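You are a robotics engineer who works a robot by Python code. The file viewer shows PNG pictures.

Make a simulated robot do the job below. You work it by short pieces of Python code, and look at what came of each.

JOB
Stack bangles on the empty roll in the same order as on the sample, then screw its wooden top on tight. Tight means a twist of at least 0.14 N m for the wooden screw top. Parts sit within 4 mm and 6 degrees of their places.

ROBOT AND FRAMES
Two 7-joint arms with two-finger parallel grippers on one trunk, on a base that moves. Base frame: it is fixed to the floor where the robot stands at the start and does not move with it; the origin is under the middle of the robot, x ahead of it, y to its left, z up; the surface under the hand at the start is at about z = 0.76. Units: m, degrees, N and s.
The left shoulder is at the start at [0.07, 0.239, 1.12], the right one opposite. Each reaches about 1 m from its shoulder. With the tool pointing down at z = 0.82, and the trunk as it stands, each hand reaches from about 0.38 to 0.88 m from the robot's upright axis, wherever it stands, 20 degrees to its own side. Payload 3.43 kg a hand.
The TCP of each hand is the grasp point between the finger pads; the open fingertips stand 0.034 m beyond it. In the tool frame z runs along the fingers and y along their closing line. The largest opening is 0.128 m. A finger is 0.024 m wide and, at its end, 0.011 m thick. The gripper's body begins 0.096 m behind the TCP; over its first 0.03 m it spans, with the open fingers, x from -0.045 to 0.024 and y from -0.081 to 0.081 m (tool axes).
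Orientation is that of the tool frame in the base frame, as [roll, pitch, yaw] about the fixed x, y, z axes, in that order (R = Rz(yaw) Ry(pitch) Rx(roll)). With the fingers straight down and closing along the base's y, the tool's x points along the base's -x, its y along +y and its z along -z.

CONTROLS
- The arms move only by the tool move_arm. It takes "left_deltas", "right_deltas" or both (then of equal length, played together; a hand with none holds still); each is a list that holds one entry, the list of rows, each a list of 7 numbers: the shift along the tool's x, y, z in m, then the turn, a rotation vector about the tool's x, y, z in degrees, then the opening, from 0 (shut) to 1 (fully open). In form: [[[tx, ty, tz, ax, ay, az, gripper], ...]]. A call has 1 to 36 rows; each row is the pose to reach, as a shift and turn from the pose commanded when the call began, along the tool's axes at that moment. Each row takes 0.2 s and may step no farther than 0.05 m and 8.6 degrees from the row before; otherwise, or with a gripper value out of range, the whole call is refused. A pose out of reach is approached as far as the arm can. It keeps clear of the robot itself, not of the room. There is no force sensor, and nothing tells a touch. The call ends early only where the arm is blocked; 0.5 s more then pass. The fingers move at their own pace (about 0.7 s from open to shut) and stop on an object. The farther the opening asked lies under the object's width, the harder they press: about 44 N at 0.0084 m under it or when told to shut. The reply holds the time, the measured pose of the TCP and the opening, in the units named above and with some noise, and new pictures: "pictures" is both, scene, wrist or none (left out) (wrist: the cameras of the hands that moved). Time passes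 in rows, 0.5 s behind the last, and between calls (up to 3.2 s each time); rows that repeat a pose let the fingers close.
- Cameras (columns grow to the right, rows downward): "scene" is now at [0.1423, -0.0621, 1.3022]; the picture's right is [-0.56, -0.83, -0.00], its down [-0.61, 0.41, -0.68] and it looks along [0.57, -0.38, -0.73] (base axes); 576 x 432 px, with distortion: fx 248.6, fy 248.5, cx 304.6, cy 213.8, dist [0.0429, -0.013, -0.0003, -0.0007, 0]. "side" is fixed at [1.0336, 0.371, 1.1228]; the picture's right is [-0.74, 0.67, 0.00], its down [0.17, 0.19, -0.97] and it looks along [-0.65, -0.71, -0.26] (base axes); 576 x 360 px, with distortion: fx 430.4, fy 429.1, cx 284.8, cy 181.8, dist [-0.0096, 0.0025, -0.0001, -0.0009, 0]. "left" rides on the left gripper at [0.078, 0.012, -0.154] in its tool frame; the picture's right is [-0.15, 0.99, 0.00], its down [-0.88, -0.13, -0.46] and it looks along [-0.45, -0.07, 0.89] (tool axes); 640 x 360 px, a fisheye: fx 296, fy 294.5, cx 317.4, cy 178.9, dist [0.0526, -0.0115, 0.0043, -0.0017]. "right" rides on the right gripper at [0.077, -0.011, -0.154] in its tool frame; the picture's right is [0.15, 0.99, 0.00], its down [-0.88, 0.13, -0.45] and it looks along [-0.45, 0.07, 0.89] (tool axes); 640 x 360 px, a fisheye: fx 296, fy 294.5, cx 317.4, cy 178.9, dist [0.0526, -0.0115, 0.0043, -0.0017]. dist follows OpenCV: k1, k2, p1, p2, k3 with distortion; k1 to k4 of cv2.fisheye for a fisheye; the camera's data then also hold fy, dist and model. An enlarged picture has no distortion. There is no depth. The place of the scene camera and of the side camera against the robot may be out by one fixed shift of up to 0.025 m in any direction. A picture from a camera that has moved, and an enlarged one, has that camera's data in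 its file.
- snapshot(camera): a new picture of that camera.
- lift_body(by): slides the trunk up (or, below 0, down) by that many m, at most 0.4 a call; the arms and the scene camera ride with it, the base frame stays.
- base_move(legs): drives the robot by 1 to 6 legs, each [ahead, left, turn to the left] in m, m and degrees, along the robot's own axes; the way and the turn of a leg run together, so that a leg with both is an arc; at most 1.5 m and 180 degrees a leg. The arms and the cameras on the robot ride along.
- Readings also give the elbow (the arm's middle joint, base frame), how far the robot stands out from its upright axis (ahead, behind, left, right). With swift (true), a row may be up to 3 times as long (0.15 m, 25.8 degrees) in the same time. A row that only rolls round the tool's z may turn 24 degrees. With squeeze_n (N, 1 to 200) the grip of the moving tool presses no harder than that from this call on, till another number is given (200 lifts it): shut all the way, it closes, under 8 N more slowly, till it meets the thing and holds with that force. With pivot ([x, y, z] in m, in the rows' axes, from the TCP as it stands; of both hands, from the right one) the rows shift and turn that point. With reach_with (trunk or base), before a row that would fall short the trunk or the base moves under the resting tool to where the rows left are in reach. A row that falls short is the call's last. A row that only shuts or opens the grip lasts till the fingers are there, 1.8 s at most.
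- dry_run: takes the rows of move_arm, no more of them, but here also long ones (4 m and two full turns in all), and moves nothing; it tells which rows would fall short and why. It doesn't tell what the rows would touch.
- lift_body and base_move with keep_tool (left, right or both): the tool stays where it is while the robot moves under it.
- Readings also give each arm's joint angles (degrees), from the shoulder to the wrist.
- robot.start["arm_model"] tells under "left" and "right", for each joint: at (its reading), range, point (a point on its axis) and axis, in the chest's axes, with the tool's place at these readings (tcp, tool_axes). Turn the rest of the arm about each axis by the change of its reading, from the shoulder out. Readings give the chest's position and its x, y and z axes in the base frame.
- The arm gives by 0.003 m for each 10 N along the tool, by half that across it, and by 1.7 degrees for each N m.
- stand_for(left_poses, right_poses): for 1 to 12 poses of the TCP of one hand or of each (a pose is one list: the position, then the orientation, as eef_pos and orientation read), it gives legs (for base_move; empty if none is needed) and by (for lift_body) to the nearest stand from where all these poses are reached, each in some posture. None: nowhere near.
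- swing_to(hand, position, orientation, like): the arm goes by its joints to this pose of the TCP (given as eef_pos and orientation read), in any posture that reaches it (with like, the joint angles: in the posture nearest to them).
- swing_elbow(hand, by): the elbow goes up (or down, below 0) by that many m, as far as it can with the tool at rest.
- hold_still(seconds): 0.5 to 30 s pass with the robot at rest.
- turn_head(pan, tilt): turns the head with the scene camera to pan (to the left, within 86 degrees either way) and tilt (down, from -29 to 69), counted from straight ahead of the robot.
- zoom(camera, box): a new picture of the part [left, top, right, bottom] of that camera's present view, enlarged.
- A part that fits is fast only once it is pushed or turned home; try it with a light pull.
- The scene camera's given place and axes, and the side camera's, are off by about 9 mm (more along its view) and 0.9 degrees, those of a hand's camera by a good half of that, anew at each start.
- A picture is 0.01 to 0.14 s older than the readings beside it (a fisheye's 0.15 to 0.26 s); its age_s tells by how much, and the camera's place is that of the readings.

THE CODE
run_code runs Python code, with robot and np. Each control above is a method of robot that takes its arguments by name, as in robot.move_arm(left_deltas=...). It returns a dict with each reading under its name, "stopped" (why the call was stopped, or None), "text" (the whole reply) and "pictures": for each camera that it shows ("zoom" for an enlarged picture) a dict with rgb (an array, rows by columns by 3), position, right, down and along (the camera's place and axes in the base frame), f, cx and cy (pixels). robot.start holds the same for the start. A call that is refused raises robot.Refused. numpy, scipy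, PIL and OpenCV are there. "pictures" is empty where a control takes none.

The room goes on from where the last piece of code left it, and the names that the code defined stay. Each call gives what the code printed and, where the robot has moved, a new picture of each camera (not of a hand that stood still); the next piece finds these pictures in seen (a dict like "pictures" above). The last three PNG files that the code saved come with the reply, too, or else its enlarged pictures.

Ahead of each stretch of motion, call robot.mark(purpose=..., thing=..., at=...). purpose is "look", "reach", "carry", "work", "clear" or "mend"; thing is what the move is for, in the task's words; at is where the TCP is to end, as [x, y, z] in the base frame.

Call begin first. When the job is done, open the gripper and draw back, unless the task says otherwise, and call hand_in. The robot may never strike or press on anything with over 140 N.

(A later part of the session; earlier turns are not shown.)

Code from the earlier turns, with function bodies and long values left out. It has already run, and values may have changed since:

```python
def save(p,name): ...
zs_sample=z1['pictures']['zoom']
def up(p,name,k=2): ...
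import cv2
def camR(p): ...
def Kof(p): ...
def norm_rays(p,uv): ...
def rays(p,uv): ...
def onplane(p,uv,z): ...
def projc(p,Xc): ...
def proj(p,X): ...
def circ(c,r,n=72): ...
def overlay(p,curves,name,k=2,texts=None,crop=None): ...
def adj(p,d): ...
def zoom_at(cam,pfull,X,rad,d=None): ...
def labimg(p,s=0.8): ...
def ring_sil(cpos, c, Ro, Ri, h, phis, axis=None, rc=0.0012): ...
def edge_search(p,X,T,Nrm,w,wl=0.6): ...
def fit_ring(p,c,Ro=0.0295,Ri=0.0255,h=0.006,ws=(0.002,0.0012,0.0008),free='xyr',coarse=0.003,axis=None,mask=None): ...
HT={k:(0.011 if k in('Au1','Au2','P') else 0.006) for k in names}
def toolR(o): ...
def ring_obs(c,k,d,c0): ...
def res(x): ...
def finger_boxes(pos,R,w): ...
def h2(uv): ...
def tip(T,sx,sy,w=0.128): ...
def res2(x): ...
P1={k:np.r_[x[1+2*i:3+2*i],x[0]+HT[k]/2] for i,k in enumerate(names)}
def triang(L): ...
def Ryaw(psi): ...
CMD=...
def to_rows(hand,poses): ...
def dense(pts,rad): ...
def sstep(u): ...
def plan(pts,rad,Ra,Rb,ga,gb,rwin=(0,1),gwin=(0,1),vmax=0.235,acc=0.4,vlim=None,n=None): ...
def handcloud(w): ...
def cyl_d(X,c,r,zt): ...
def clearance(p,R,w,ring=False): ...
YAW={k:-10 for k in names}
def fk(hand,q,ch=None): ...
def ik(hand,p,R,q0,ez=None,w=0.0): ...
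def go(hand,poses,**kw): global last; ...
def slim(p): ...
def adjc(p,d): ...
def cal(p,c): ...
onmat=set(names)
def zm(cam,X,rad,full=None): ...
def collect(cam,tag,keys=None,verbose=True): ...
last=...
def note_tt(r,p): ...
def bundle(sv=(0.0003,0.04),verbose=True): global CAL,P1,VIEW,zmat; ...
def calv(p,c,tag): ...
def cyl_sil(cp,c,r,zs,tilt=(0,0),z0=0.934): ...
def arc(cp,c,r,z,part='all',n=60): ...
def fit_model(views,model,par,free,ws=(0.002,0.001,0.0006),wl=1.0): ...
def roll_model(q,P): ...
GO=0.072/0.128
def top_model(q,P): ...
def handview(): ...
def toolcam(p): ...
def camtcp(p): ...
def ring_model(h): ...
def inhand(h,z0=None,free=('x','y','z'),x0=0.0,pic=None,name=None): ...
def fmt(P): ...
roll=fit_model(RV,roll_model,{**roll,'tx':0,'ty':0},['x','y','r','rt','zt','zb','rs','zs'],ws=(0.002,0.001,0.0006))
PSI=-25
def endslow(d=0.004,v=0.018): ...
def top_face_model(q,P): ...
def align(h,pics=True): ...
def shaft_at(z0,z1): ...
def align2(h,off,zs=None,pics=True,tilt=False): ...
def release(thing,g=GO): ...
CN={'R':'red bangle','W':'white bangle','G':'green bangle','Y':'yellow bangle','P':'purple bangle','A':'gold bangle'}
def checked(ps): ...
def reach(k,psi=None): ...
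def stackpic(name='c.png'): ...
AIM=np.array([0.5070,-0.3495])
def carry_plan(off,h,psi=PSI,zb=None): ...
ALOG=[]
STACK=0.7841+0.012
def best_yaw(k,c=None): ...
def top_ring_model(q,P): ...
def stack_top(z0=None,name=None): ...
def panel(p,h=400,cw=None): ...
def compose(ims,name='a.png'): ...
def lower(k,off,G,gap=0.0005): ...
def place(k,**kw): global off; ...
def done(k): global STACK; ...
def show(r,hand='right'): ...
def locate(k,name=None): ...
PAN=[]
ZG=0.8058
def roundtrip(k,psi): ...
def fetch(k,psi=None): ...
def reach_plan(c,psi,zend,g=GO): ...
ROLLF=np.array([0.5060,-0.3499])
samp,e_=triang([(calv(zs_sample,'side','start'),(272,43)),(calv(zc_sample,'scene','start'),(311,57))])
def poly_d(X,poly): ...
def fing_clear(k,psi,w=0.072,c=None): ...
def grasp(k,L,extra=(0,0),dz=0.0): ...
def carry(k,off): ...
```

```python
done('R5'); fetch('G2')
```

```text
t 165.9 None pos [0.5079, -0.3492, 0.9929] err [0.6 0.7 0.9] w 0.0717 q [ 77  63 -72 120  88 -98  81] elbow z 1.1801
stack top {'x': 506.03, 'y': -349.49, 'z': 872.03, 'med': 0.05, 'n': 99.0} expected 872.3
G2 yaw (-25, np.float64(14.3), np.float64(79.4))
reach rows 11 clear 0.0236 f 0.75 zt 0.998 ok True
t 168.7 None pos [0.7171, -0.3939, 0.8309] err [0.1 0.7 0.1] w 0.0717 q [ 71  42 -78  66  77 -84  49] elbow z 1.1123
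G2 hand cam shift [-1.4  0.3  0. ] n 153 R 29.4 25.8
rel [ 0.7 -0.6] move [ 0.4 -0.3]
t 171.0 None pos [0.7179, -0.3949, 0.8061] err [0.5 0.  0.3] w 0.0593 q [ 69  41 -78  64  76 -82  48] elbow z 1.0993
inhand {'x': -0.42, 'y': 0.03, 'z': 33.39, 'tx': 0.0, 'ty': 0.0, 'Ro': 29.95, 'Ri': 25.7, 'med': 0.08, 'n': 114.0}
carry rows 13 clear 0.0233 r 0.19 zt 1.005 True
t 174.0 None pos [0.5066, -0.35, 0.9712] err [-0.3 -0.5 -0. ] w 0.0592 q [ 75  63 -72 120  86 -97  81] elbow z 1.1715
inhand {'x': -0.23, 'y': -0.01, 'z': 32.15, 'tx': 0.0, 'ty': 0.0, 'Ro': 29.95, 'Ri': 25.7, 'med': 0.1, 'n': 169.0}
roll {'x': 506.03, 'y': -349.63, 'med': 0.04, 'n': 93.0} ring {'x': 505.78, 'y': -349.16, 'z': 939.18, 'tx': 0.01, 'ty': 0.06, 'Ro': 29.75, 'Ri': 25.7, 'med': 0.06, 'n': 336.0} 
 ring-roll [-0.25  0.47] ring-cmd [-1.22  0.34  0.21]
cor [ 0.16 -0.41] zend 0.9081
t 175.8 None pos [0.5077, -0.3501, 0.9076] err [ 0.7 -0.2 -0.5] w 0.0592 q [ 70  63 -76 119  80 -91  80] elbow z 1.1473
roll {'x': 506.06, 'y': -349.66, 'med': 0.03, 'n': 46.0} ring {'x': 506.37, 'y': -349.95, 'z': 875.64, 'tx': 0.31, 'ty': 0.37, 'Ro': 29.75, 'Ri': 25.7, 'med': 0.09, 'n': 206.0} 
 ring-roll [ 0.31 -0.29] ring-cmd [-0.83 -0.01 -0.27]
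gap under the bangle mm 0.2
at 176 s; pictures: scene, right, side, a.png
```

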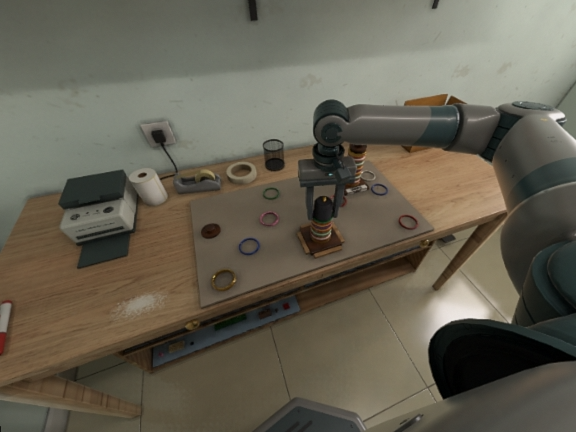

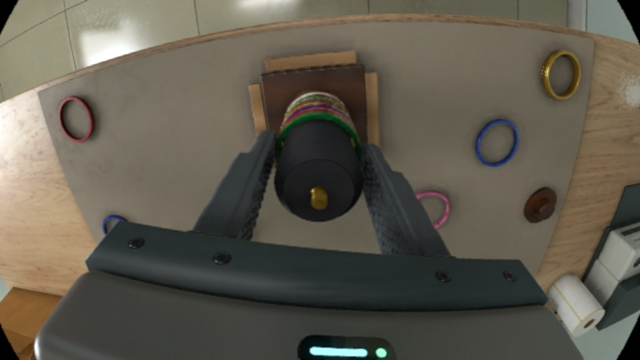

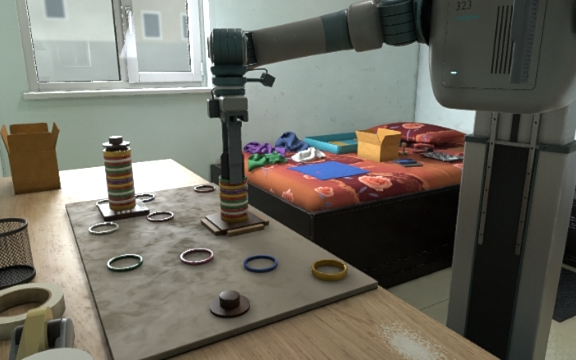

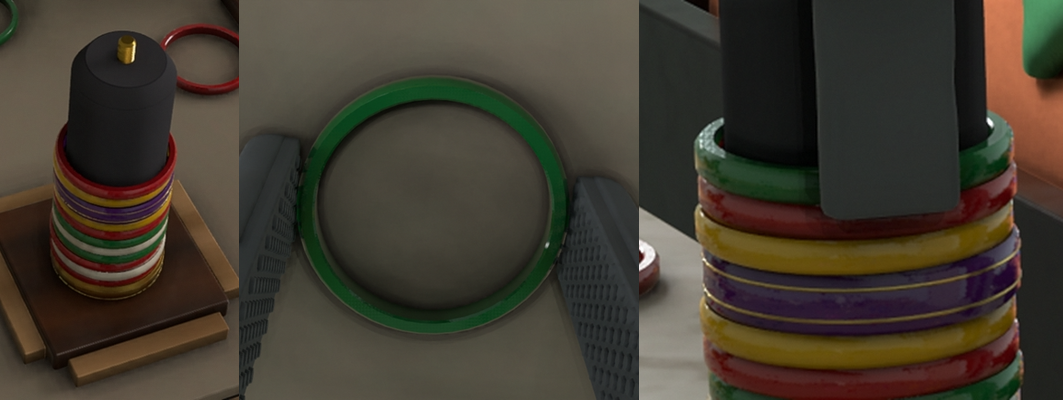

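```python
for psi in (-15,-25,-35,-45): print(psi,fing_clear('W2',psi),{a:round(b[1]*1000) for a,b in clearance(np.r_[P1['W2'][:2],ZG],Ryaw(psi),0.072).items()})
done('G2'); fetch('W2',-30)
```

```text
-15 (2.2, 'sample') {'body': 17, 'cam': 34, 'fing': 35}
-25 (2.9, 'sample') {'body': 16, 'cam': 45, 'fing': 32}
-35 (2.4, 'sample') {'body': 19, 'cam': 56, 'fing': 32}
-45 (2.9, 'sample') {'body': 20, 'cam': 67, 'fing': 33}
t 177.7 None pos [0.5074, -0.3492, 0.9924] err [0.4 0.7 0.4] w 0.0722 q [ 77  63 -71 120  88 -99  81] elbow z 1.1804
stack top {'x': 506.47, 'y': -349.94, 'z': 878.37, 'med': 0.06, 'n': 101.0} expected 878.7
reach rows 12 clear 0.0174 f 0.75 zt 0.998 ok True
t 180.5 None pos [0.732, -0.5118, 0.8294] err [ 1.  -1.4 -1.4] w 0.0722 q [ 72  42 -75  48  78 -82  34] elbow z 1.1198
W2 hand cam shift [ 0.7 -0.5  0. ] n 200 R 29.9 25.9
rel [-0.5  0.1] move [-0.2  0.1]
t 182.6 None pos [0.7314, -0.5116, 0.8054] err [ 0.6 -1.2 -0.4] w 0.0583 q [ 70  41 -75  45  78 -80  33] elbow z 1.1066
inhand {'x': -0.62, 'y': -0.24, 'z': 32.28, 'tx': 0.0, 'ty': 0.0, 'Ro': 29.95, 'Ri': 25.7, 'med': 0.1, 'n': 183.0}
carry rows 14 clear 0.0173 r 0.19 zt 1.005 True
t 185.8 None pos [0.5067, -0.3491, 0.9724] err [ 0.2 -0.1  1.2] w 0.0583 q [ 76  63 -73 120  86 -97  81] elbow z 1.1725
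inhand {'x': -0.57, 'y': -0.04, 'z': 32.14, 'tx': 0.0, 'ty': 0.0, 'Ro': 29.95, 'Ri': 25.7, 'med': 0.07, 'n': 164.0}
roll {'x': 506.08, 'y': -349.65, 'med': 0.04, 'n': 93.0} ring {'x': 506.58, 'y': -350.09, 'z': 939.95, 'tx': 0.12, 'ty': 0.18, 'Ro': 29.75, 'Ri': 25.7, 'med': 0.06, 'n': 313.0} 
 ring-roll [ 0.5  -0.44] ring-cmd [-0.42 -0.59  0.97]
cor [-0.09 -0.21] zend 0.9145
t 187.5 None pos [0.5079, -0.3483, 0.9155] err [1.4 0.9 1. ] w 0.0583 q [ 70  63 -75 119  81 -92  80] elbow z 1.1474
roll {'x': 506.05, 'y': -349.64, 'med': 0.04, 'n': 49.0} ring {'x': 506.18, 'y': -349.61, 'z': 882.12, 'tx': 0.29, 'ty': 0.44, 'Ro': 29.75, 'Ri': 25.7, 'med': 0.1, 'n': 215.0} 
 ring-roll [0.13 0.03] ring-cmd [-0.75  0.   -0.15]
gap under the bangle mm 0.4
at 187 s; pictures: scene, right, side, a.png
```

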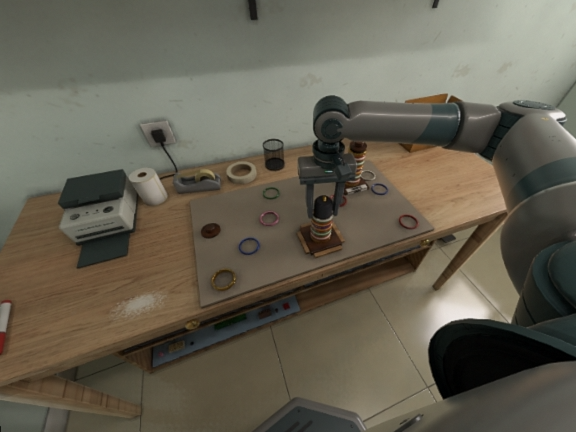

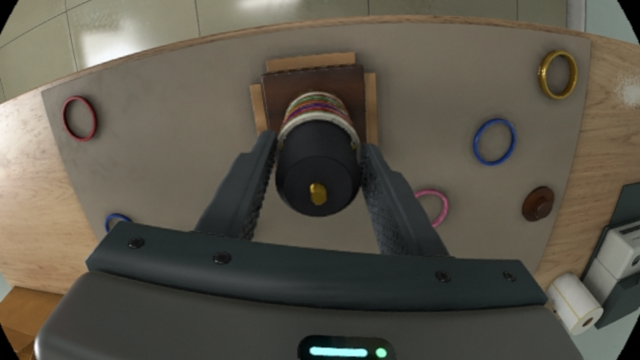

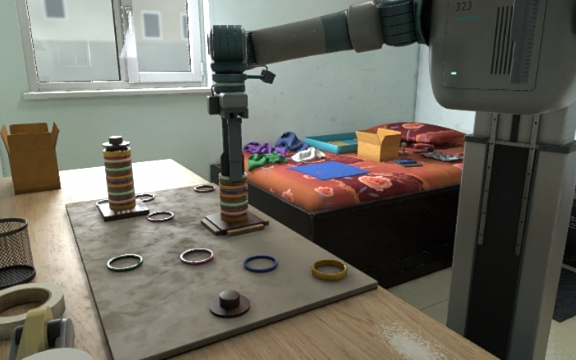

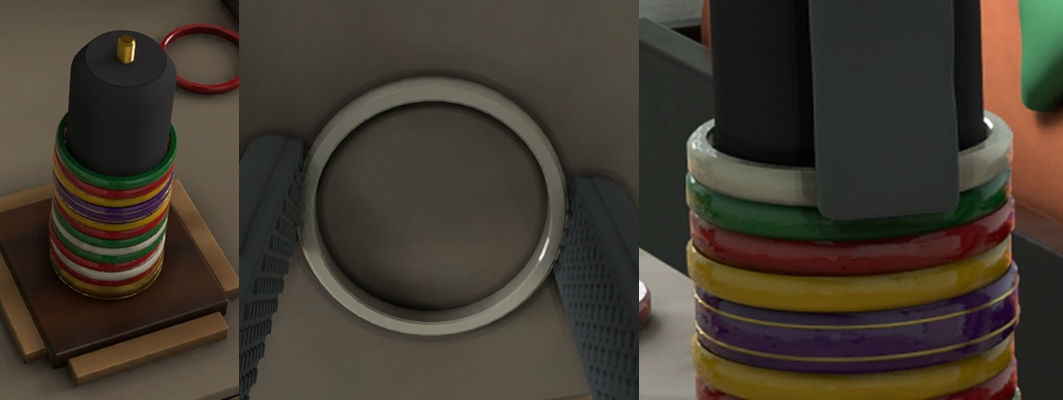

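```python
def sample_check():
    z=robot.zoom(camera='side',box=[75,125,165,225])['pictures']['zoom']
    a=cv2.cvtColor(zs_sample['rgb'],cv2.COLOR_RGB2GRAY).astype(np.float32); b=cv2.cvtColor(z['rgb'],cv2.COLOR_RGB2GRAY).astype(np.float32)
    out=[]
    for (y0,y1,x0,x1) in [(30,130,215,335),(300,350,200,330)]:
        m=cv2.matchTemplate(b[y0-8:y1+8,x0-8:x1+8],a[y0:y1,x0:x1],cv2.TM_CCOEFF_NORMED); iy,ix=np.unravel_index(m.argmax(),m.shape); out.append((ix-8,iy-8,round(float(m.max()),3)))
    print('sample shift px (0.7 mm each)',out); return out
o=sample_check(); assert all(abs(a)<=2 and abs(b)<=2 for a,b,_ in o)
done('W2'); fetch('G1')
```

```text
sample shift px (0.7 mm each) [(np.int64(0), np.int64(0), 0.999), (np.int64(0), np.int64(0), 0.979)]
t 189.2 None pos [0.5065, -0.3495, 0.9927] err [ 0.  -0.3  0.7] w 0.0725 q [ 77  63 -72 120  88 -99  81] elbow z 1.1794
stack top {'x': 506.28, 'y': -349.46, 'z': 884.94, 'med': 0.06, 'n': 98.0} expected 885.0
G1 yaw (-25, np.float64(83.9), np.float64(127.5))
reach rows 12 clear 0.0232 f 0.75 zt 0.998 ok True
t 192.0 None pos [0.7665, -0.3165, 0.832] err [1.5 0.2 1.2] w 0.0725 q [ 73  30 -77  55  75 -84  49] elbow z 1.1114
G1 hand cam shift [0.2 0.8 0. ] n 155 R 29.2 25.7
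rel [ 0.4 -0.3] move [ 0.2 -0.1]
t 194.5 None pos [0.7665, -0.316, 0.8063] err [1.3 0.8 0.5] w 0.0576 q [ 71  28 -77  52  75 -82  48] elbow z 1.0986
inhand {'x': -0.4, 'y': -0.0, 'z': 33.39, 'tx': 0.0, 'ty': 0.0, 'Ro': 29.95, 'Ri': 25.7, 'med': 0.1, 'n': 120.0}
carry rows 13 clear 0.0232 r 0.19 zt 1.005 True
t 197.5 None pos [0.5073, -0.3496, 0.9716] err [ 0.4 -0.1  0.4] w 0.0576 q [ 74  63 -72 120  86 -97  81] elbow z 1.1716
inhand {'x': -0.2, 'y': -0.02, 'z': 32.23, 'tx': 0.0, 'ty': 0.0, 'Ro': 29.95, 'Ri': 25.7, 'med': 0.1, 'n': 168.0}
roll {'x': 506.09, 'y': -349.64, 'med': 0.04, 'n': 91.0} ring {'x': 507.1, 'y': -348.91, 'z': 938.73, 'tx': 0.18, 'ty': -0.04, 'Ro': 29.75, 'Ri': 25.7, 'med': 0.08, 'n': 331.0} 
 ring-roll [1.01 0.73] ring-cmd [ 0.1   0.59 -0.24]
cor [-0.3  -0.51] zend 0.921
t 199.1 None pos [0.5074, -0.35, 0.9219] err [ 0.8 -0.   0.9] w 0.0576 q [ 69  63 -74 119  81 -92  80] elbow z 1.1494
roll {'x': 506.05, 'y': -349.69, 'med': 0.06, 'n': 58.0} ring {'x': 506.02, 'y': -350.31, 'z': 888.54, 'tx': 0.48, 'ty': 1.13, 'Ro': 29.75, 'Ri': 25.7, 'med': 0.13, 'n': 196.0} 
 ring-roll [-0.02 -0.62] ring-cmd [-0.71 -0.27 -0.19]
gap under the bangle mm 0.3
at 199 s; pictures: scene, right, side, a.png
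```

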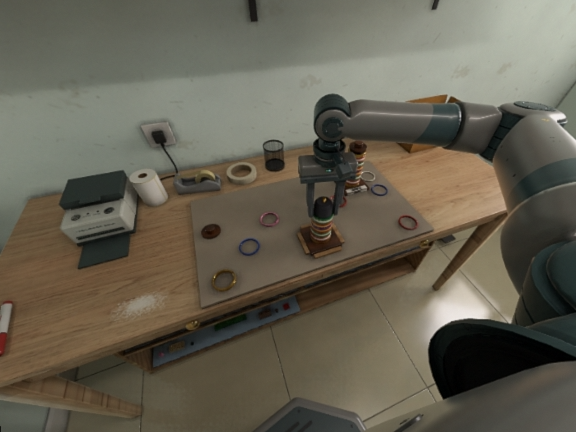

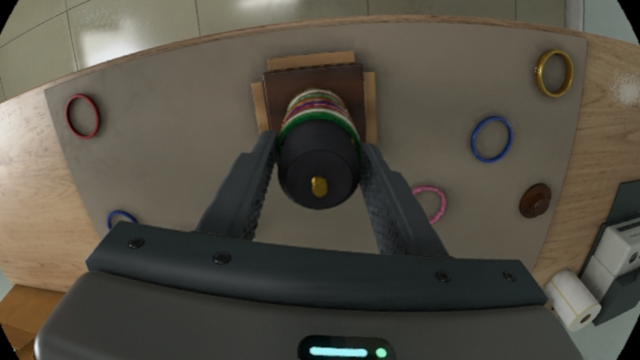

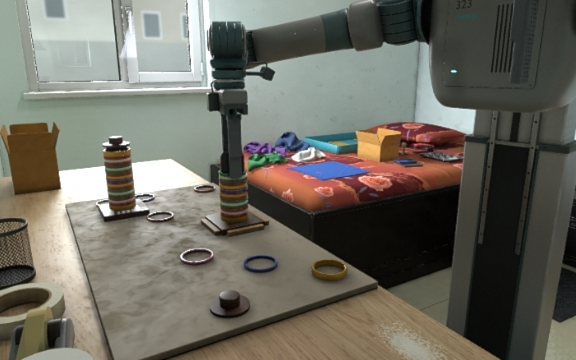

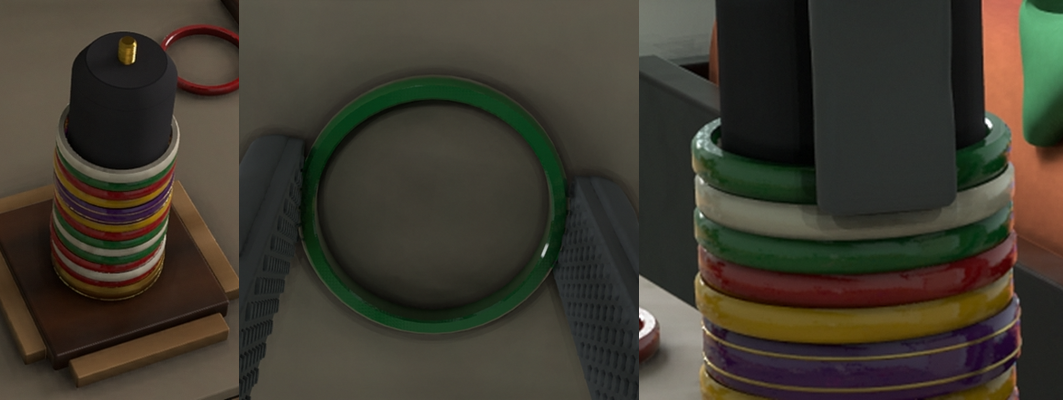

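```python
DMEAN=np.array([-0.0009,-0.00005])
done('G1'); fetch('R3')
for psi in range(60,125,10): print(psi,fing_clear('W3',psi),{a:round(b[1]*1000) for a,b in clearance(np.r_[P1['W3'][:2],ZG],Ryaw(psi),0.072).items()})
for psi in range(-120,-30,10): print(psi,fing_clear('W3',psi),{a:round(b[1]*1000) for a,b in clearance(np.r_[P1['W3'][:2],ZG],Ryaw(psi),0.072).items()})
```

```text
t 200.8 None pos [0.5071, -0.35, 0.9919] err [ 0.5 -0.  -0.1] w 0.0716 q [ 77  63 -72 120  88 -99  81] elbow z 1.1805
stack top {'x': 506.85, 'y': -348.84, 'z': 891.39, 'med': 0.07, 'n': 102.0} expected 891.5
R3 yaw (-50, 26.5, np.float64(28.0))
reach rows 10 clear 0.0234 f 0.75 zt 0.998 ok True
t 203.1 None pos [0.6076, -0.4997, 0.8305] err [-0.  -1.  -0.3] w 0.0716 q [ 65  61 -75  85  79 -82  73] elbow z 1.1242
R3 hand cam shift [-1.2  0.4  0. ] n 165 R 29.3 25.7
rel [0.  1.1] move [0.  0.6]
t 205.8 None pos [0.6069, -0.4982, 0.8057] err [-0.7 -0.  -0.1] w 0.0585 q [ 63  60 -77  83  78 -78  73] elbow z 1.1177
inhand {'x': -1.3, 'y': -0.0, 'z': 33.34, 'tx': 0.0, 'ty': 0.0, 'Ro': 29.95, 'Ri': 25.7, 'med': 0.08, 'n': 111.0}
carry rows 12 clear 0.0236 r 0.19 zt 1.005 True
t 208.6 None pos [0.5063, -0.3484, 0.9705] err [ 0.2  0.7 -0.7] w 0.0585 q [ 76  63 -73 120  86 -97  81] elbow z 1.1726
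inhand {'x': -1.2, 'y': -0.03, 'z': 32.4, 'tx': 0.0, 'ty': 0.0, 'Ro': 29.95, 'Ri': 25.7, 'med': 0.12, 'n': 171.0}
roll {'x': 506.08, 'y': -349.65, 'med': 0.04, 'n': 84.0} ring {'x': 506.22, 'y': -348.89, 'z': 938.41, 'tx': 0.18, 'ty': 0.07, 'Ro': 29.75, 'Ri': 25.7, 'med': 0.07, 'n': 336.0} 
 ring-roll [0.14 0.76] ring-cmd [-0.78  0.61 -0.57]
cor [-0.14 -0.56] zend 0.9275
t 209.9 None pos [0.5065, -0.35, 0.927] err [ 0.6 -0.4 -0.5] w 0.0585 q [ 71  63 -75 119  82 -93  80] elbow z 1.1549
roll {'x': 506.05, 'y': -349.66, 'med': 0.03, 'n': 77.0} ring {'x': 506.2, 'y': -351.02, 'z': 894.89, 'tx': 0.78, 'ty': 0.71, 'Ro': 29.75, 'Ri': 25.7, 'med': 0.12, 'n': 193.0} 
 ring-roll [ 0.15 -1.36] ring-cmd [-0.72 -0.91 -0.29]
gap under the bangle mm 0.2
60 (np.float64(7.0), 'B2') {'body': 0, 'cam': 104, 'fing': 33}
70 (np.float64(7.4), 'B2') {'body': 7, 'cam': 108, 'fing': 40}
80 (np.float64(8.2), 'B2') {'body': 11, 'cam': 111, 'fing': 46}
90 (np.float64(6.9), 'B2') {'body': 13, 'cam': 113, 'fing': 53}
100 (np.float64(7.7), 'B2') {'body': 12, 'cam': 112, 'fing': 49}
110 (2.2, 'sample') {'body': 9, 'cam': 109, 'fing': 42}
120 (-3.3, 'sample') {'body': 3, 'cam': 103, 'fing': 36}
-120 (np.float64(7.0), 'B2') {'body': 21, 'cam': -5, 'fing': 33}
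-110 (np.float64(7.4), 'B2') {'body': 28, 'cam': -9, 'fing': 40}
-100 (np.float64(8.2), 'B2') {'body': 32, 'cam': -8, 'fing': 46}
-90 (np.float64(6.9), 'B2') {'body': 34, 'cam': -10, 'fing': 53}
-80 (np.float64(7.7), 'B2') {'body': 33, 'cam': -11, 'fing': 49}
-70 (2.2, 'sample') {'body': 30, 'cam': -3, 'fing': 42}
-60 (-3.3, 'sample') {'body': 24, 'cam': -3, 'fing': 36}
-50 (-7.5, 'sample') {'body': 15, 'cam': 10, 'fing': 27}
-40 (-10.4, 'sample') {'body': 5, 'cam': 21, 'fing': 19}
at 210 s; pictures: scene, right, side, a.png
```

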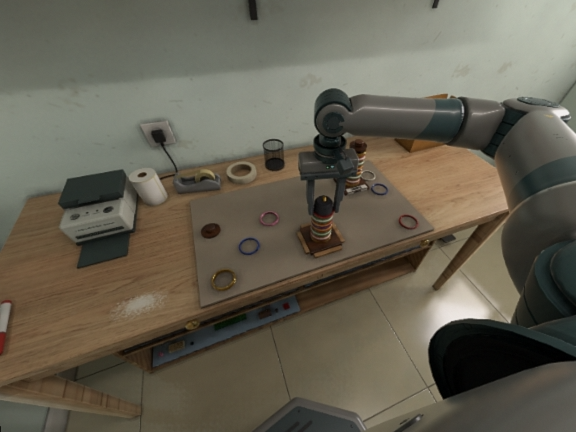

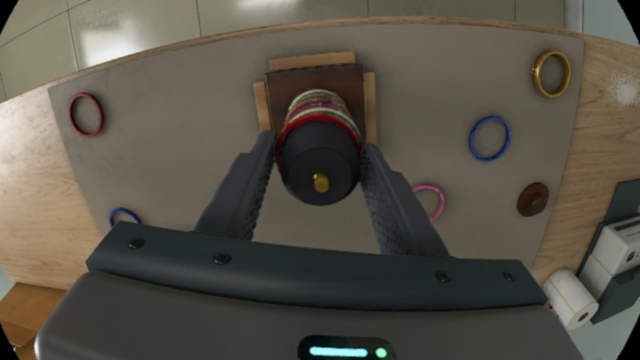

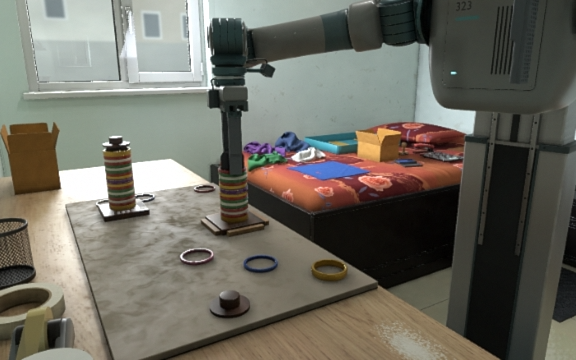

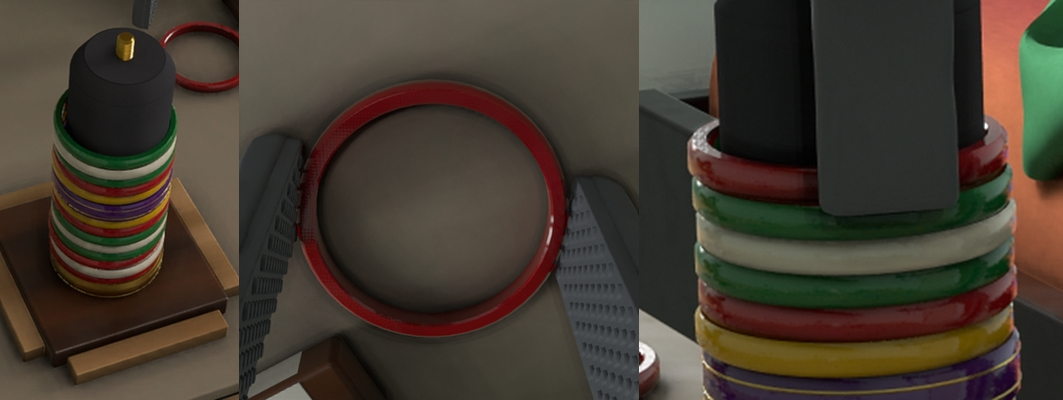

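```python
done('R3')
k='W3'; psi=88; roundtrip(k,psi)
away=(P1[k][:2]-samp[:2]); away/=np.linalg.norm(away); sh=0.003*away
cur=CMD['right'][0]; end=np.r_[P1[k][:2]+sh,ZG+0.035]; R=Ryaw(psi)
for zt,f1,r2 in [(1.02,0.4,0.12),(1.03,0.3,0.12),(1.03,0.2,0.1),(1.04,0.3,0.12),(1.04,0.2,0.12)]:
    pts=[cur,np.r_[end[:2],zt],end]; rad=[(f1*np.linalg.norm(end[:2]-cur[:2]),r2)]; kw=dict(rwin=(0,0.68))
    fine=plan(pts,rad,CMD['right'][1],R,GO,GO,n=80,**kw); cl=[(min(v[1] for v in clearance(p,Rr,0.072).values()),p[2]) for p,Rr,g in fine]
    print(zt,f1,r2,round(min(c for c,z in cl if z>0.87),4),round(cl[-1][0],4),len(plan(pts,rad,CMD['right'][1],R,GO,GO,**kw)))
```

```text
t 211.7 None pos [0.5065, -0.3495, 0.9919] err [ 0.6  0.1 -0.1] w 0.0718 q [ 78  63 -73 120  89 -98  81] elbow z 1.18
stack top {'x': 505.96, 'y': -350.69, 'z': 897.65, 'med': 0.1, 'n': 101.0} expected 897.9
1.02 0.4 0.12 0.015 0.0159 21
1.03 0.3 0.12 0.0254 0.0159 22
1.03 0.2 0.1 0.0254 0.0159 22
1.04 0.3 0.12 0.0314 0.0159 22
1.04 0.2 0.12 0.0314 0.0159 22
at 212 s; pictures: scene, right, side, 813_zoom.png, 815_zoom.png
```

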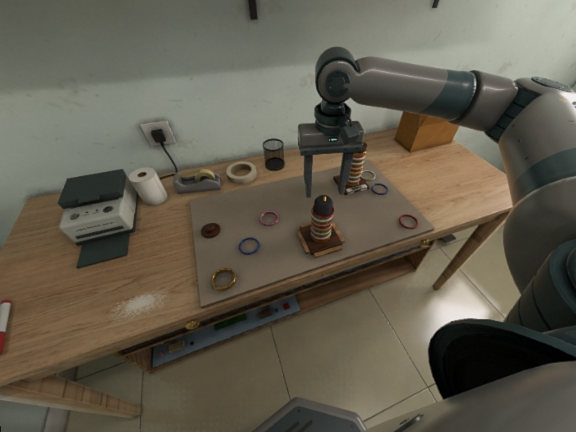

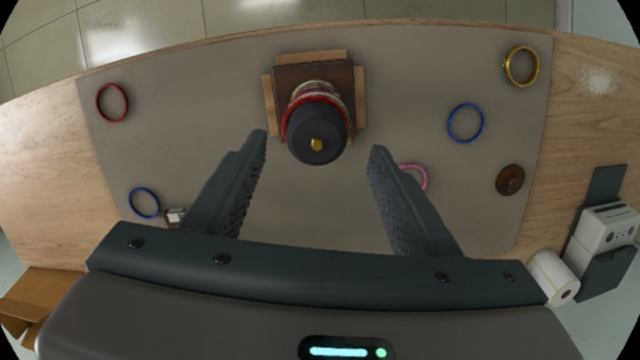

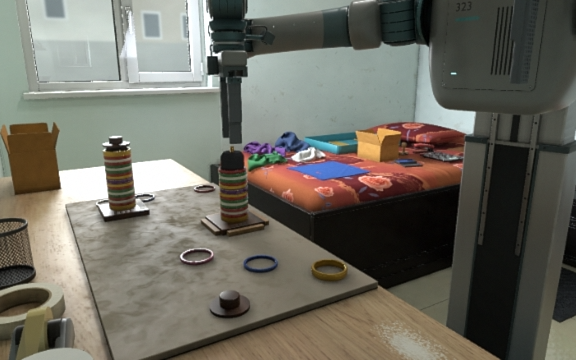

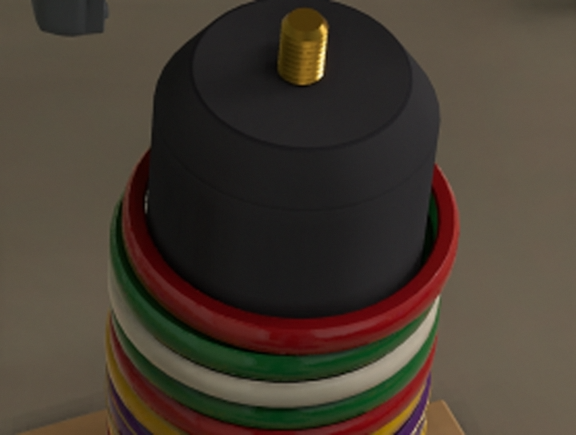

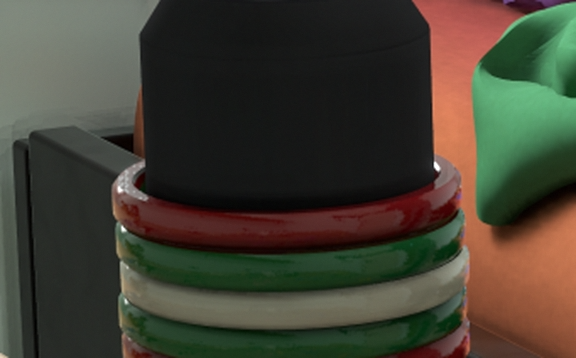

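```python
pts=[cur,np.r_[end[:2],1.035],end]; rad=[(0.3*np.linalg.norm(end[:2]-cur[:2]),0.12)]
ps=checked(plan(pts,rad,CMD['right'][1],R,GO,GO,rwin=(0,0.68),vlim=lambda D,s,L:np.where(L-s<0.003,0.02,np.where(L-s<0.05,0.1,1))))
robot.mark(purpose='reach',thing='white bangle',at=[*end[:2].round(4),ZG]); r=go('right',ps)
L=locate('W3'); print(sample_check())
compose([panel(zm('side',[0.655,-0.64,0.9],0.17),500),panel(zm('scene',[0.655,-0.65,0.86],0.14),500)])
```

```text
t 217.4 None pos [0.6562, -0.6855, 0.8397] err [-0.1 -0.  -1.1] w 0.0718 q [  70   52  -72   37   81  -82 -104] elbow z 1.1316
W3 hand cam shift [-1.7  0.6  0. ] n 188 R 29.8 25.8
sample shift px (0.7 mm each) [(np.int64(0), np.int64(0), 0.555), (np.int64(0), np.int64(0), 0.982)]
[(np.int64(0), np.int64(0), 0.555), (np.int64(0), np.int64(0), 0.982)]
at 217 s; pictures: scene, right, side, a.png
```

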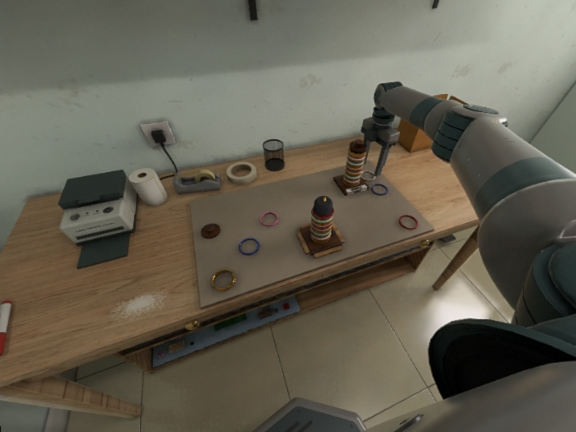

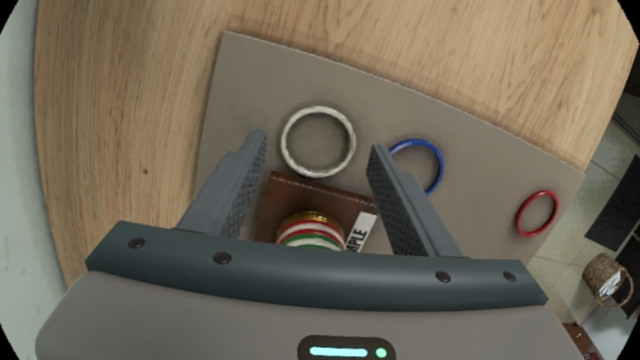

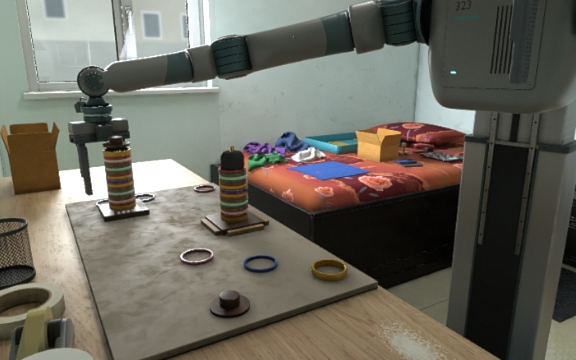

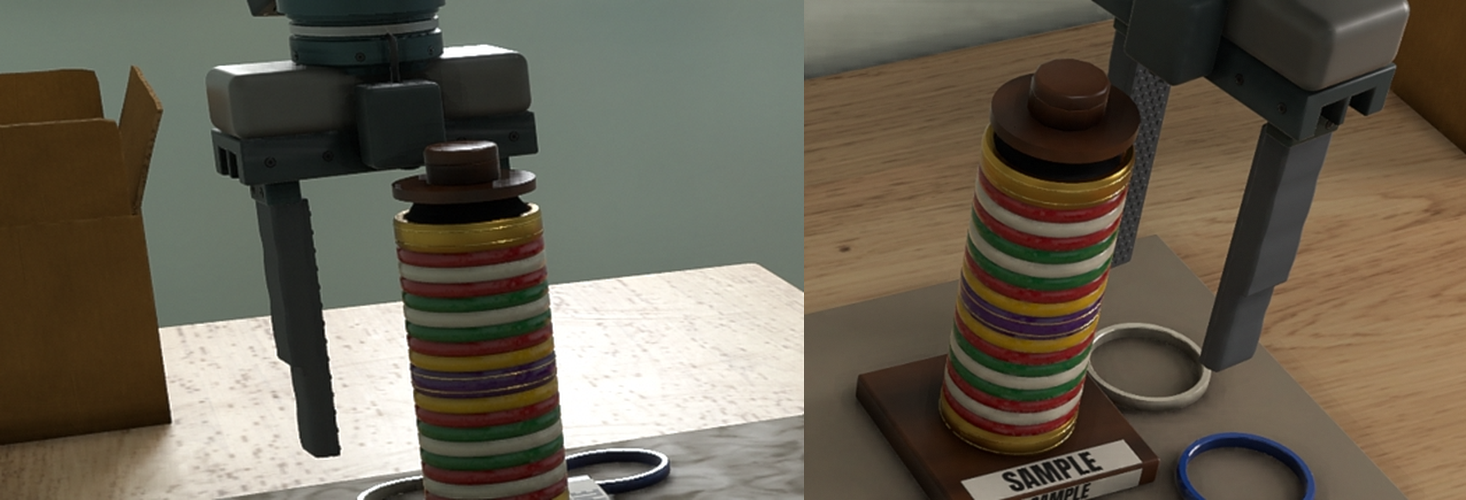

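```python
PAN=[]
off=grasp('W3',L,extra=sh); print(off); sample_check()
cur=CMD['right'][0]; Rp=Ryaw(PSI); h=HT['W3']; end=np.r_[AIM,roll['zt']+0.003+h/2]-Rp@off; dist=np.linalg.norm(end[:2]-cur[:2])
pts=[cur,np.r_[cur[:2],1.04],np.r_[end[:2],1.008],end]; rad=[(0.12,0.28*dist),(0.045,0.024)]
kw=dict(rwin=(0.32,0.93),vlim=lambda D,s,L:np.where(L-s<0.004,0.018,np.where(s<0.04,0.1,1)))
fine=plan(pts,rad,CMD['right'][1],Rp,0,0,n=90,**kw); cl=[(clearance(p,Rr,0.06,True),p) for p,Rr,g in fine]
c1=min(min(v[1] for v in c.values()) for c,p in cl if p[2]>0.87); c2=min(min(v[0] for v in c.values()) for c,p in cl if np.linalg.norm(p[:2]-end[:2])>0.008); c3=min(min(v[1] for v in c.values()) for c,p in cl)
print(c1,c2,c3); assert c1>0.019 and c2>0.012 and c3>0.012
ps=checked(plan(pts,rad,CMD['right'][1],Rp,0,0,**kw)); print(len(ps))
robot.mark(purpose='carry',thing='white bangle',at=ps[-1][0].round(4).tolist()); r=go('right',ps)
P=inhand(h,x0=off[0]); print('inhand',fmt(P)); off2=np.array([P['x'],P['y'],P['z']])
e,G,B=align2(h,off,zs=(STACK+0.003,0.92),tilt=True,pics=False); sample_check()
assert abs(G['tx'])<0.05 and abs(G['ty'])<0.05 and np.linalg.norm(np.array([G['x'],G['y']])-ROLLF)<0.003 and np.linalg.norm(off2-off)<0.002
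off=(off+off2)/2; lower('W3',off,G)
```

```text
rel [-1.  4.] move [-0.4  0.5]
t 219.9 None pos [0.6557, -0.6845, 0.8056] err [-0.1  0.5 -0.2] w 0.0586 q [  68   50  -71   32   81  -79 -107] elbow z 1.1177
inhand {'x': -2.89, 'y': 0.03, 'z': 32.64, 'tx': 0.0, 'ty': 0.0, 'Ro': 29.95, 'Ri': 25.7, 'med': 0.09, 'n': 164.0}
[-2.73910286e-03 -4.30604801e-08  3.22500000e-02]
sample shift px (0.7 mm each) [(np.int64(0), np.int64(0), 0.6), (np.int64(0), np.int64(0), 0.97)]
0.023205381590332606 0.027955271538728736 0.015411840465678665
25
t 226.0 None pos [0.5042, -0.3486, 0.9712] err [-0.3 -0.3 -0. ] w 0.0586 q [ 74  63 -72 120  86 -97  81] elbow z 1.1725
inhand {'x': -2.93, 'y': -0.03, 'z': 32.52, 'tx': 0.0, 'ty': 0.0, 'Ro': 29.95, 'Ri': 25.7, 'med': 0.07, 'n': 163.0}
roll {'x': 506.03, 'y': -349.73, 'med': 0.05, 'n': 91.0} ring {'x': 506.24, 'y': -349.29, 'z': 938.25, 'tx': 0.5, 'ty': -0.18, 'Ro': 29.75, 'Ri': 25.7, 'med': 0.06, 'n': 302.0} 
 ring-roll [0.21 0.44] ring-cmd [-0.76  0.21 -0.73]
sample shift px (0.7 mm each) [(np.int64(0), np.int64(0), 0.999), (np.int64(0), np.int64(0), 0.98)]
cor [-0.17 -0.42] zend 0.9339
t 227.3 None pos [0.5032, -0.35, 0.9338] err [-1.1 -1.2 -0.1] w 0.0586 q [ 71  63 -74 120  82 -93  80] elbow z 1.158
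roll {'x': 506.04, 'y': -349.66, 'med': 0.03, 'n': 83.0} ring {'x': 505.52, 'y': -350.49, 'z': 901.46, 'tx': 0.12, 'ty': 0.66, 'Ro': 29.75, 'Ri': 25.7, 'med': 0.11, 'n': 206.0} 
 ring-roll [-0.52 -0.82] ring-cmd [-1.39 -0.51 -0.08]
gap under the bangle mm 0.4
at 227 s; pictures: scene, right, side, a.png
```

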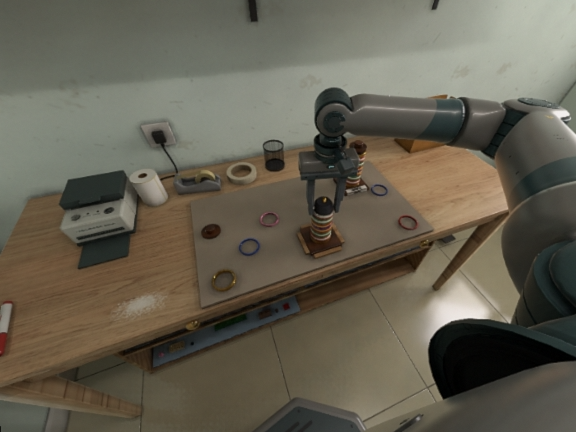

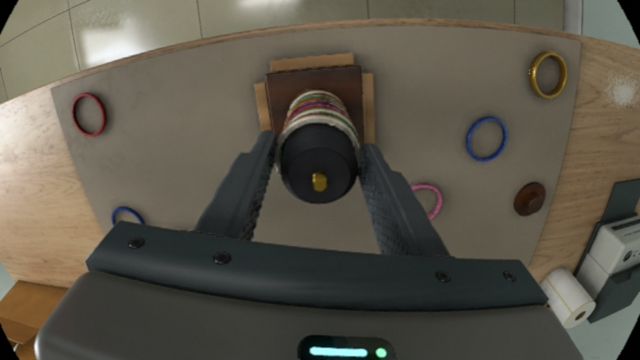

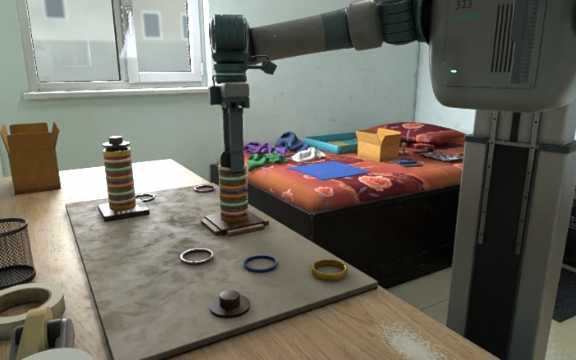

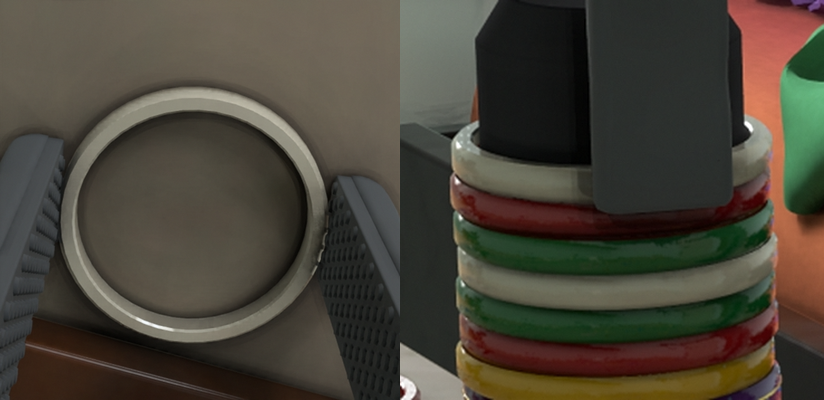

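```python
ROLLF=np.array([0.50605,-0.3497]); DMEAN=np.array([-0.00095,-0.0003])
done('W3'); fetch('R6')
```

```text
t 229.0 None pos [0.5031, -0.3489, 0.9929] err [-1.2 -0.1  0.9] w 0.0714 q [ 76  63 -70 121  88 -99  81] elbow z 1.1801
stack top {'x': 505.26, 'y': -350.16, 'z': 904.13, 'med': 0.06, 'n': 87.0} expected 904.3
R6 yaw (-25, np.float64(123.5), np.float64(149.1))
reach rows 13 clear 0.014 f 0.6 zt 1.01 ok True
t 232.6 None pos [0.4058, -0.6302, 0.8306] err [-1.1  0.3 -0.2] w 0.0714 q [ 54  91 -79 103  84 -66  38] elbow z 1.2058
R6 hand cam shift [-1.4  0.8  0. ] n 161 R 29.6 25.9
rel [ 1.9 -0.3] move [ 1.  -0.2]
t 235.1 None pos [0.4079, -0.6309, 0.806] err [ 0.1 -0.2  0.2] w 0.0576 q [ 53  89 -80 100  84 -64  38] elbow z 1.1984
inhand {'x': 0.95, 'y': -0.09, 'z': 31.96, 'tx': 0.0, 'ty': 0.0, 'Ro': 29.95, 'Ri': 25.7, 'med': 0.13, 'n': 144.0}
carry rows 14 clear 0.0237 r 0.19 zt 1.005 True
t 239.1 None pos [0.5079, -0.3494, 0.9723] err [0.1 0.4 1.1] w 0.0576 q [  70   62  -66  120   85 -100   80] elbow z 1.1527
inhand {'x': 0.74, 'y': -0.04, 'z': 32.3, 'tx': 0.0, 'ty': 0.0, 'Ro': 29.95, 'Ri': 25.7, 'med': 0.13, 'n': 174.0}
roll {'x': 506.07, 'y': -349.67, 'med': 0.04, 'n': 89.0} ring {'x': 506.42, 'y': -349.74, 'z': 939.54, 'tx': -0.07, 'ty': 0.07, 'Ro': 29.75, 'Ri': 25.7, 'med': 0.08, 'n': 339.0} 
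 ring-roll [ 0.35 -0.06] ring-cmd [-0.58 -0.24  0.57]
cor [-0.16  0.09] zend 0.9402
t 240.4 None pos [0.5066, -0.349, 0.94] err [-1.1  0.7 -0.2] w 0.0576 q [ 67  62 -67 120  82 -97  80] elbow z 1.1404
roll {'x': 506.07, 'y': -349.64, 'med': 0.03, 'n': 78.0} ring {'x': 505.59, 'y': -349.59, 'z': 907.84, 'tx': 0.14, 'ty': 0.34, 'Ro': 29.75, 'Ri': 25.7, 'med': 0.09, 'n': 210.0} 
 ring-roll [-0.48  0.05] ring-cmd [-1.32 -0.18 -0.12]
gap under the bangle mm 0.4
at 240 s; pictures: scene, right, side, a.png
```

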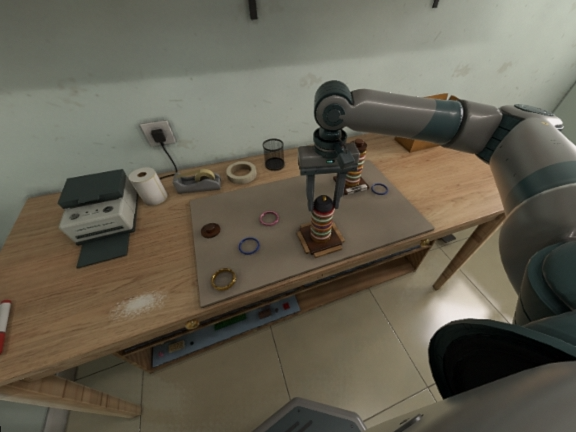

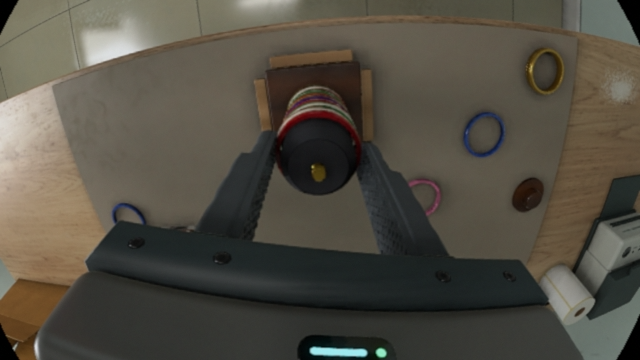

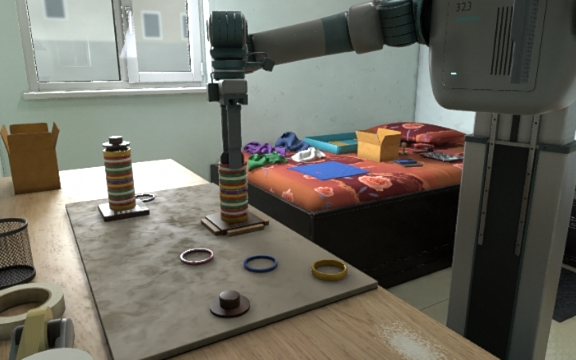

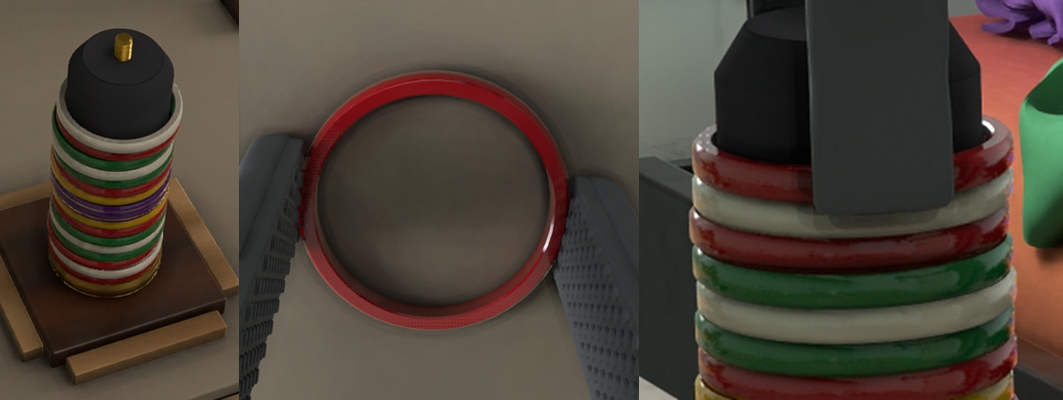

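```python
done('R6'); print(last['right_elbow'])
k='Au1'; YAW[k]=best_yaw(k); assert last['right_elbow'][2]>1.15
reach(k); print(last['right_elbow']); assert last['right_elbow'][2]>1.04
PAN=[panel(zm('side',[0.5,-0.35,0.95],0.2))]; compose(PAN); L=locate(k); assert L is not None and np.linalg.norm(L['c']-P1[k])<0.003
place(k)
```

```text
t 242.2 None pos [0.5079, -0.3492, 0.9909] err [ 0.2  0.5 -1.1] w 0.0719 q [  72   62  -64  120   87 -102   81] elbow z 1.1616
stack top {'x': 505.54, 'y': -349.48, 'z': 910.47, 'med': 0.07, 'n': 102.0} expected 910.7
[0.2908, -0.6049, 1.1616]
Au1 yaw (-25, np.float64(61.8), np.float64(192.9))
reach rows 13 clear 0.0155 f 0.75 zt 1.023 ok True
t 245.7 None pos [0.5265, -0.0505, 0.8305] err [-0.5  2.7 -0.3] w 0.0719 q [ 69  24 -87 107  70 -90 108] elbow z 1.0765
[0.4488, -0.3829, 1.0765]
Au1 hand cam shift [0.2 0.6 0. ] n 149 R 30.0 25.9
rel [ 1.5 -1.6] move [ 0.8 -0.8]
t 248.4 None pos [0.5279, -0.0545, 0.8067] err [ 0.2 -0.5 -0.1] w 0.0576 q [ 67  24 -88 105  68 -89 106] elbow z 1.0638
inhand {'x': 0.41, 'y': -0.05, 'z': 29.63, 'tx': 0.0, 'ty': 0.0, 'Ro': 29.95, 'Ri': 25.7, 'med': 0.06, 'n': 141.0}
carry rows 14 clear 0.0242 r 0.19 zt 1.006 True
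t 252.3 None pos [0.5068, -0.35, 0.9698] err [-0.4 -0.4 -2.2] w 0.0576 q [ 76  63 -74 120  86 -96  81] elbow z 1.1779
inhand {'x': 0.36, 'y': -0.03, 'z': 29.75, 'tx': 0.0, 'ty': 0.0, 'Ro': 29.95, 'Ri': 25.7, 'med': 0.04, 'n': 142.0}
roll {'x': 505.57, 'y': -350.44, 'med': 0.04, 'n': 86.0} ring {'x': 505.7, 'y': -350.27, 'z': 940.95, 'tx': -0.13, 'ty': -0.08, 'Ro': 29.75, 'Ri': 25.7, 'med': 0.08, 'n': 328.0} 
 ring-roll [0.14 0.17] ring-cmd [-1.3  -0.77 -0.78]
cor [0.22 0.31] zend 0.9471
t 253.4 None pos [0.5076, -0.3487, 0.9481] err [0.2 0.6 1. ] w 0.0576 q [ 73  63 -75 120  84 -94  80] elbow z 1.1663
roll {'x': 504.96, 'y': -350.19, 'med': 0.09, 'n': 35.0} ring {'x': 506.02, 'y': -348.97, 'z': 916.85, 'tx': 0.08, 'ty': 0.02, 'Ro': 29.75, 'Ri': 25.7, 'med': 0.1, 'n': 236.0} 
 ring-roll [1.06 1.22] ring-cmd [-1.12  0.21 -0.24]
gap under the bangle mm 0.3
at 253 s; pictures: scene, right, side, a.png
```

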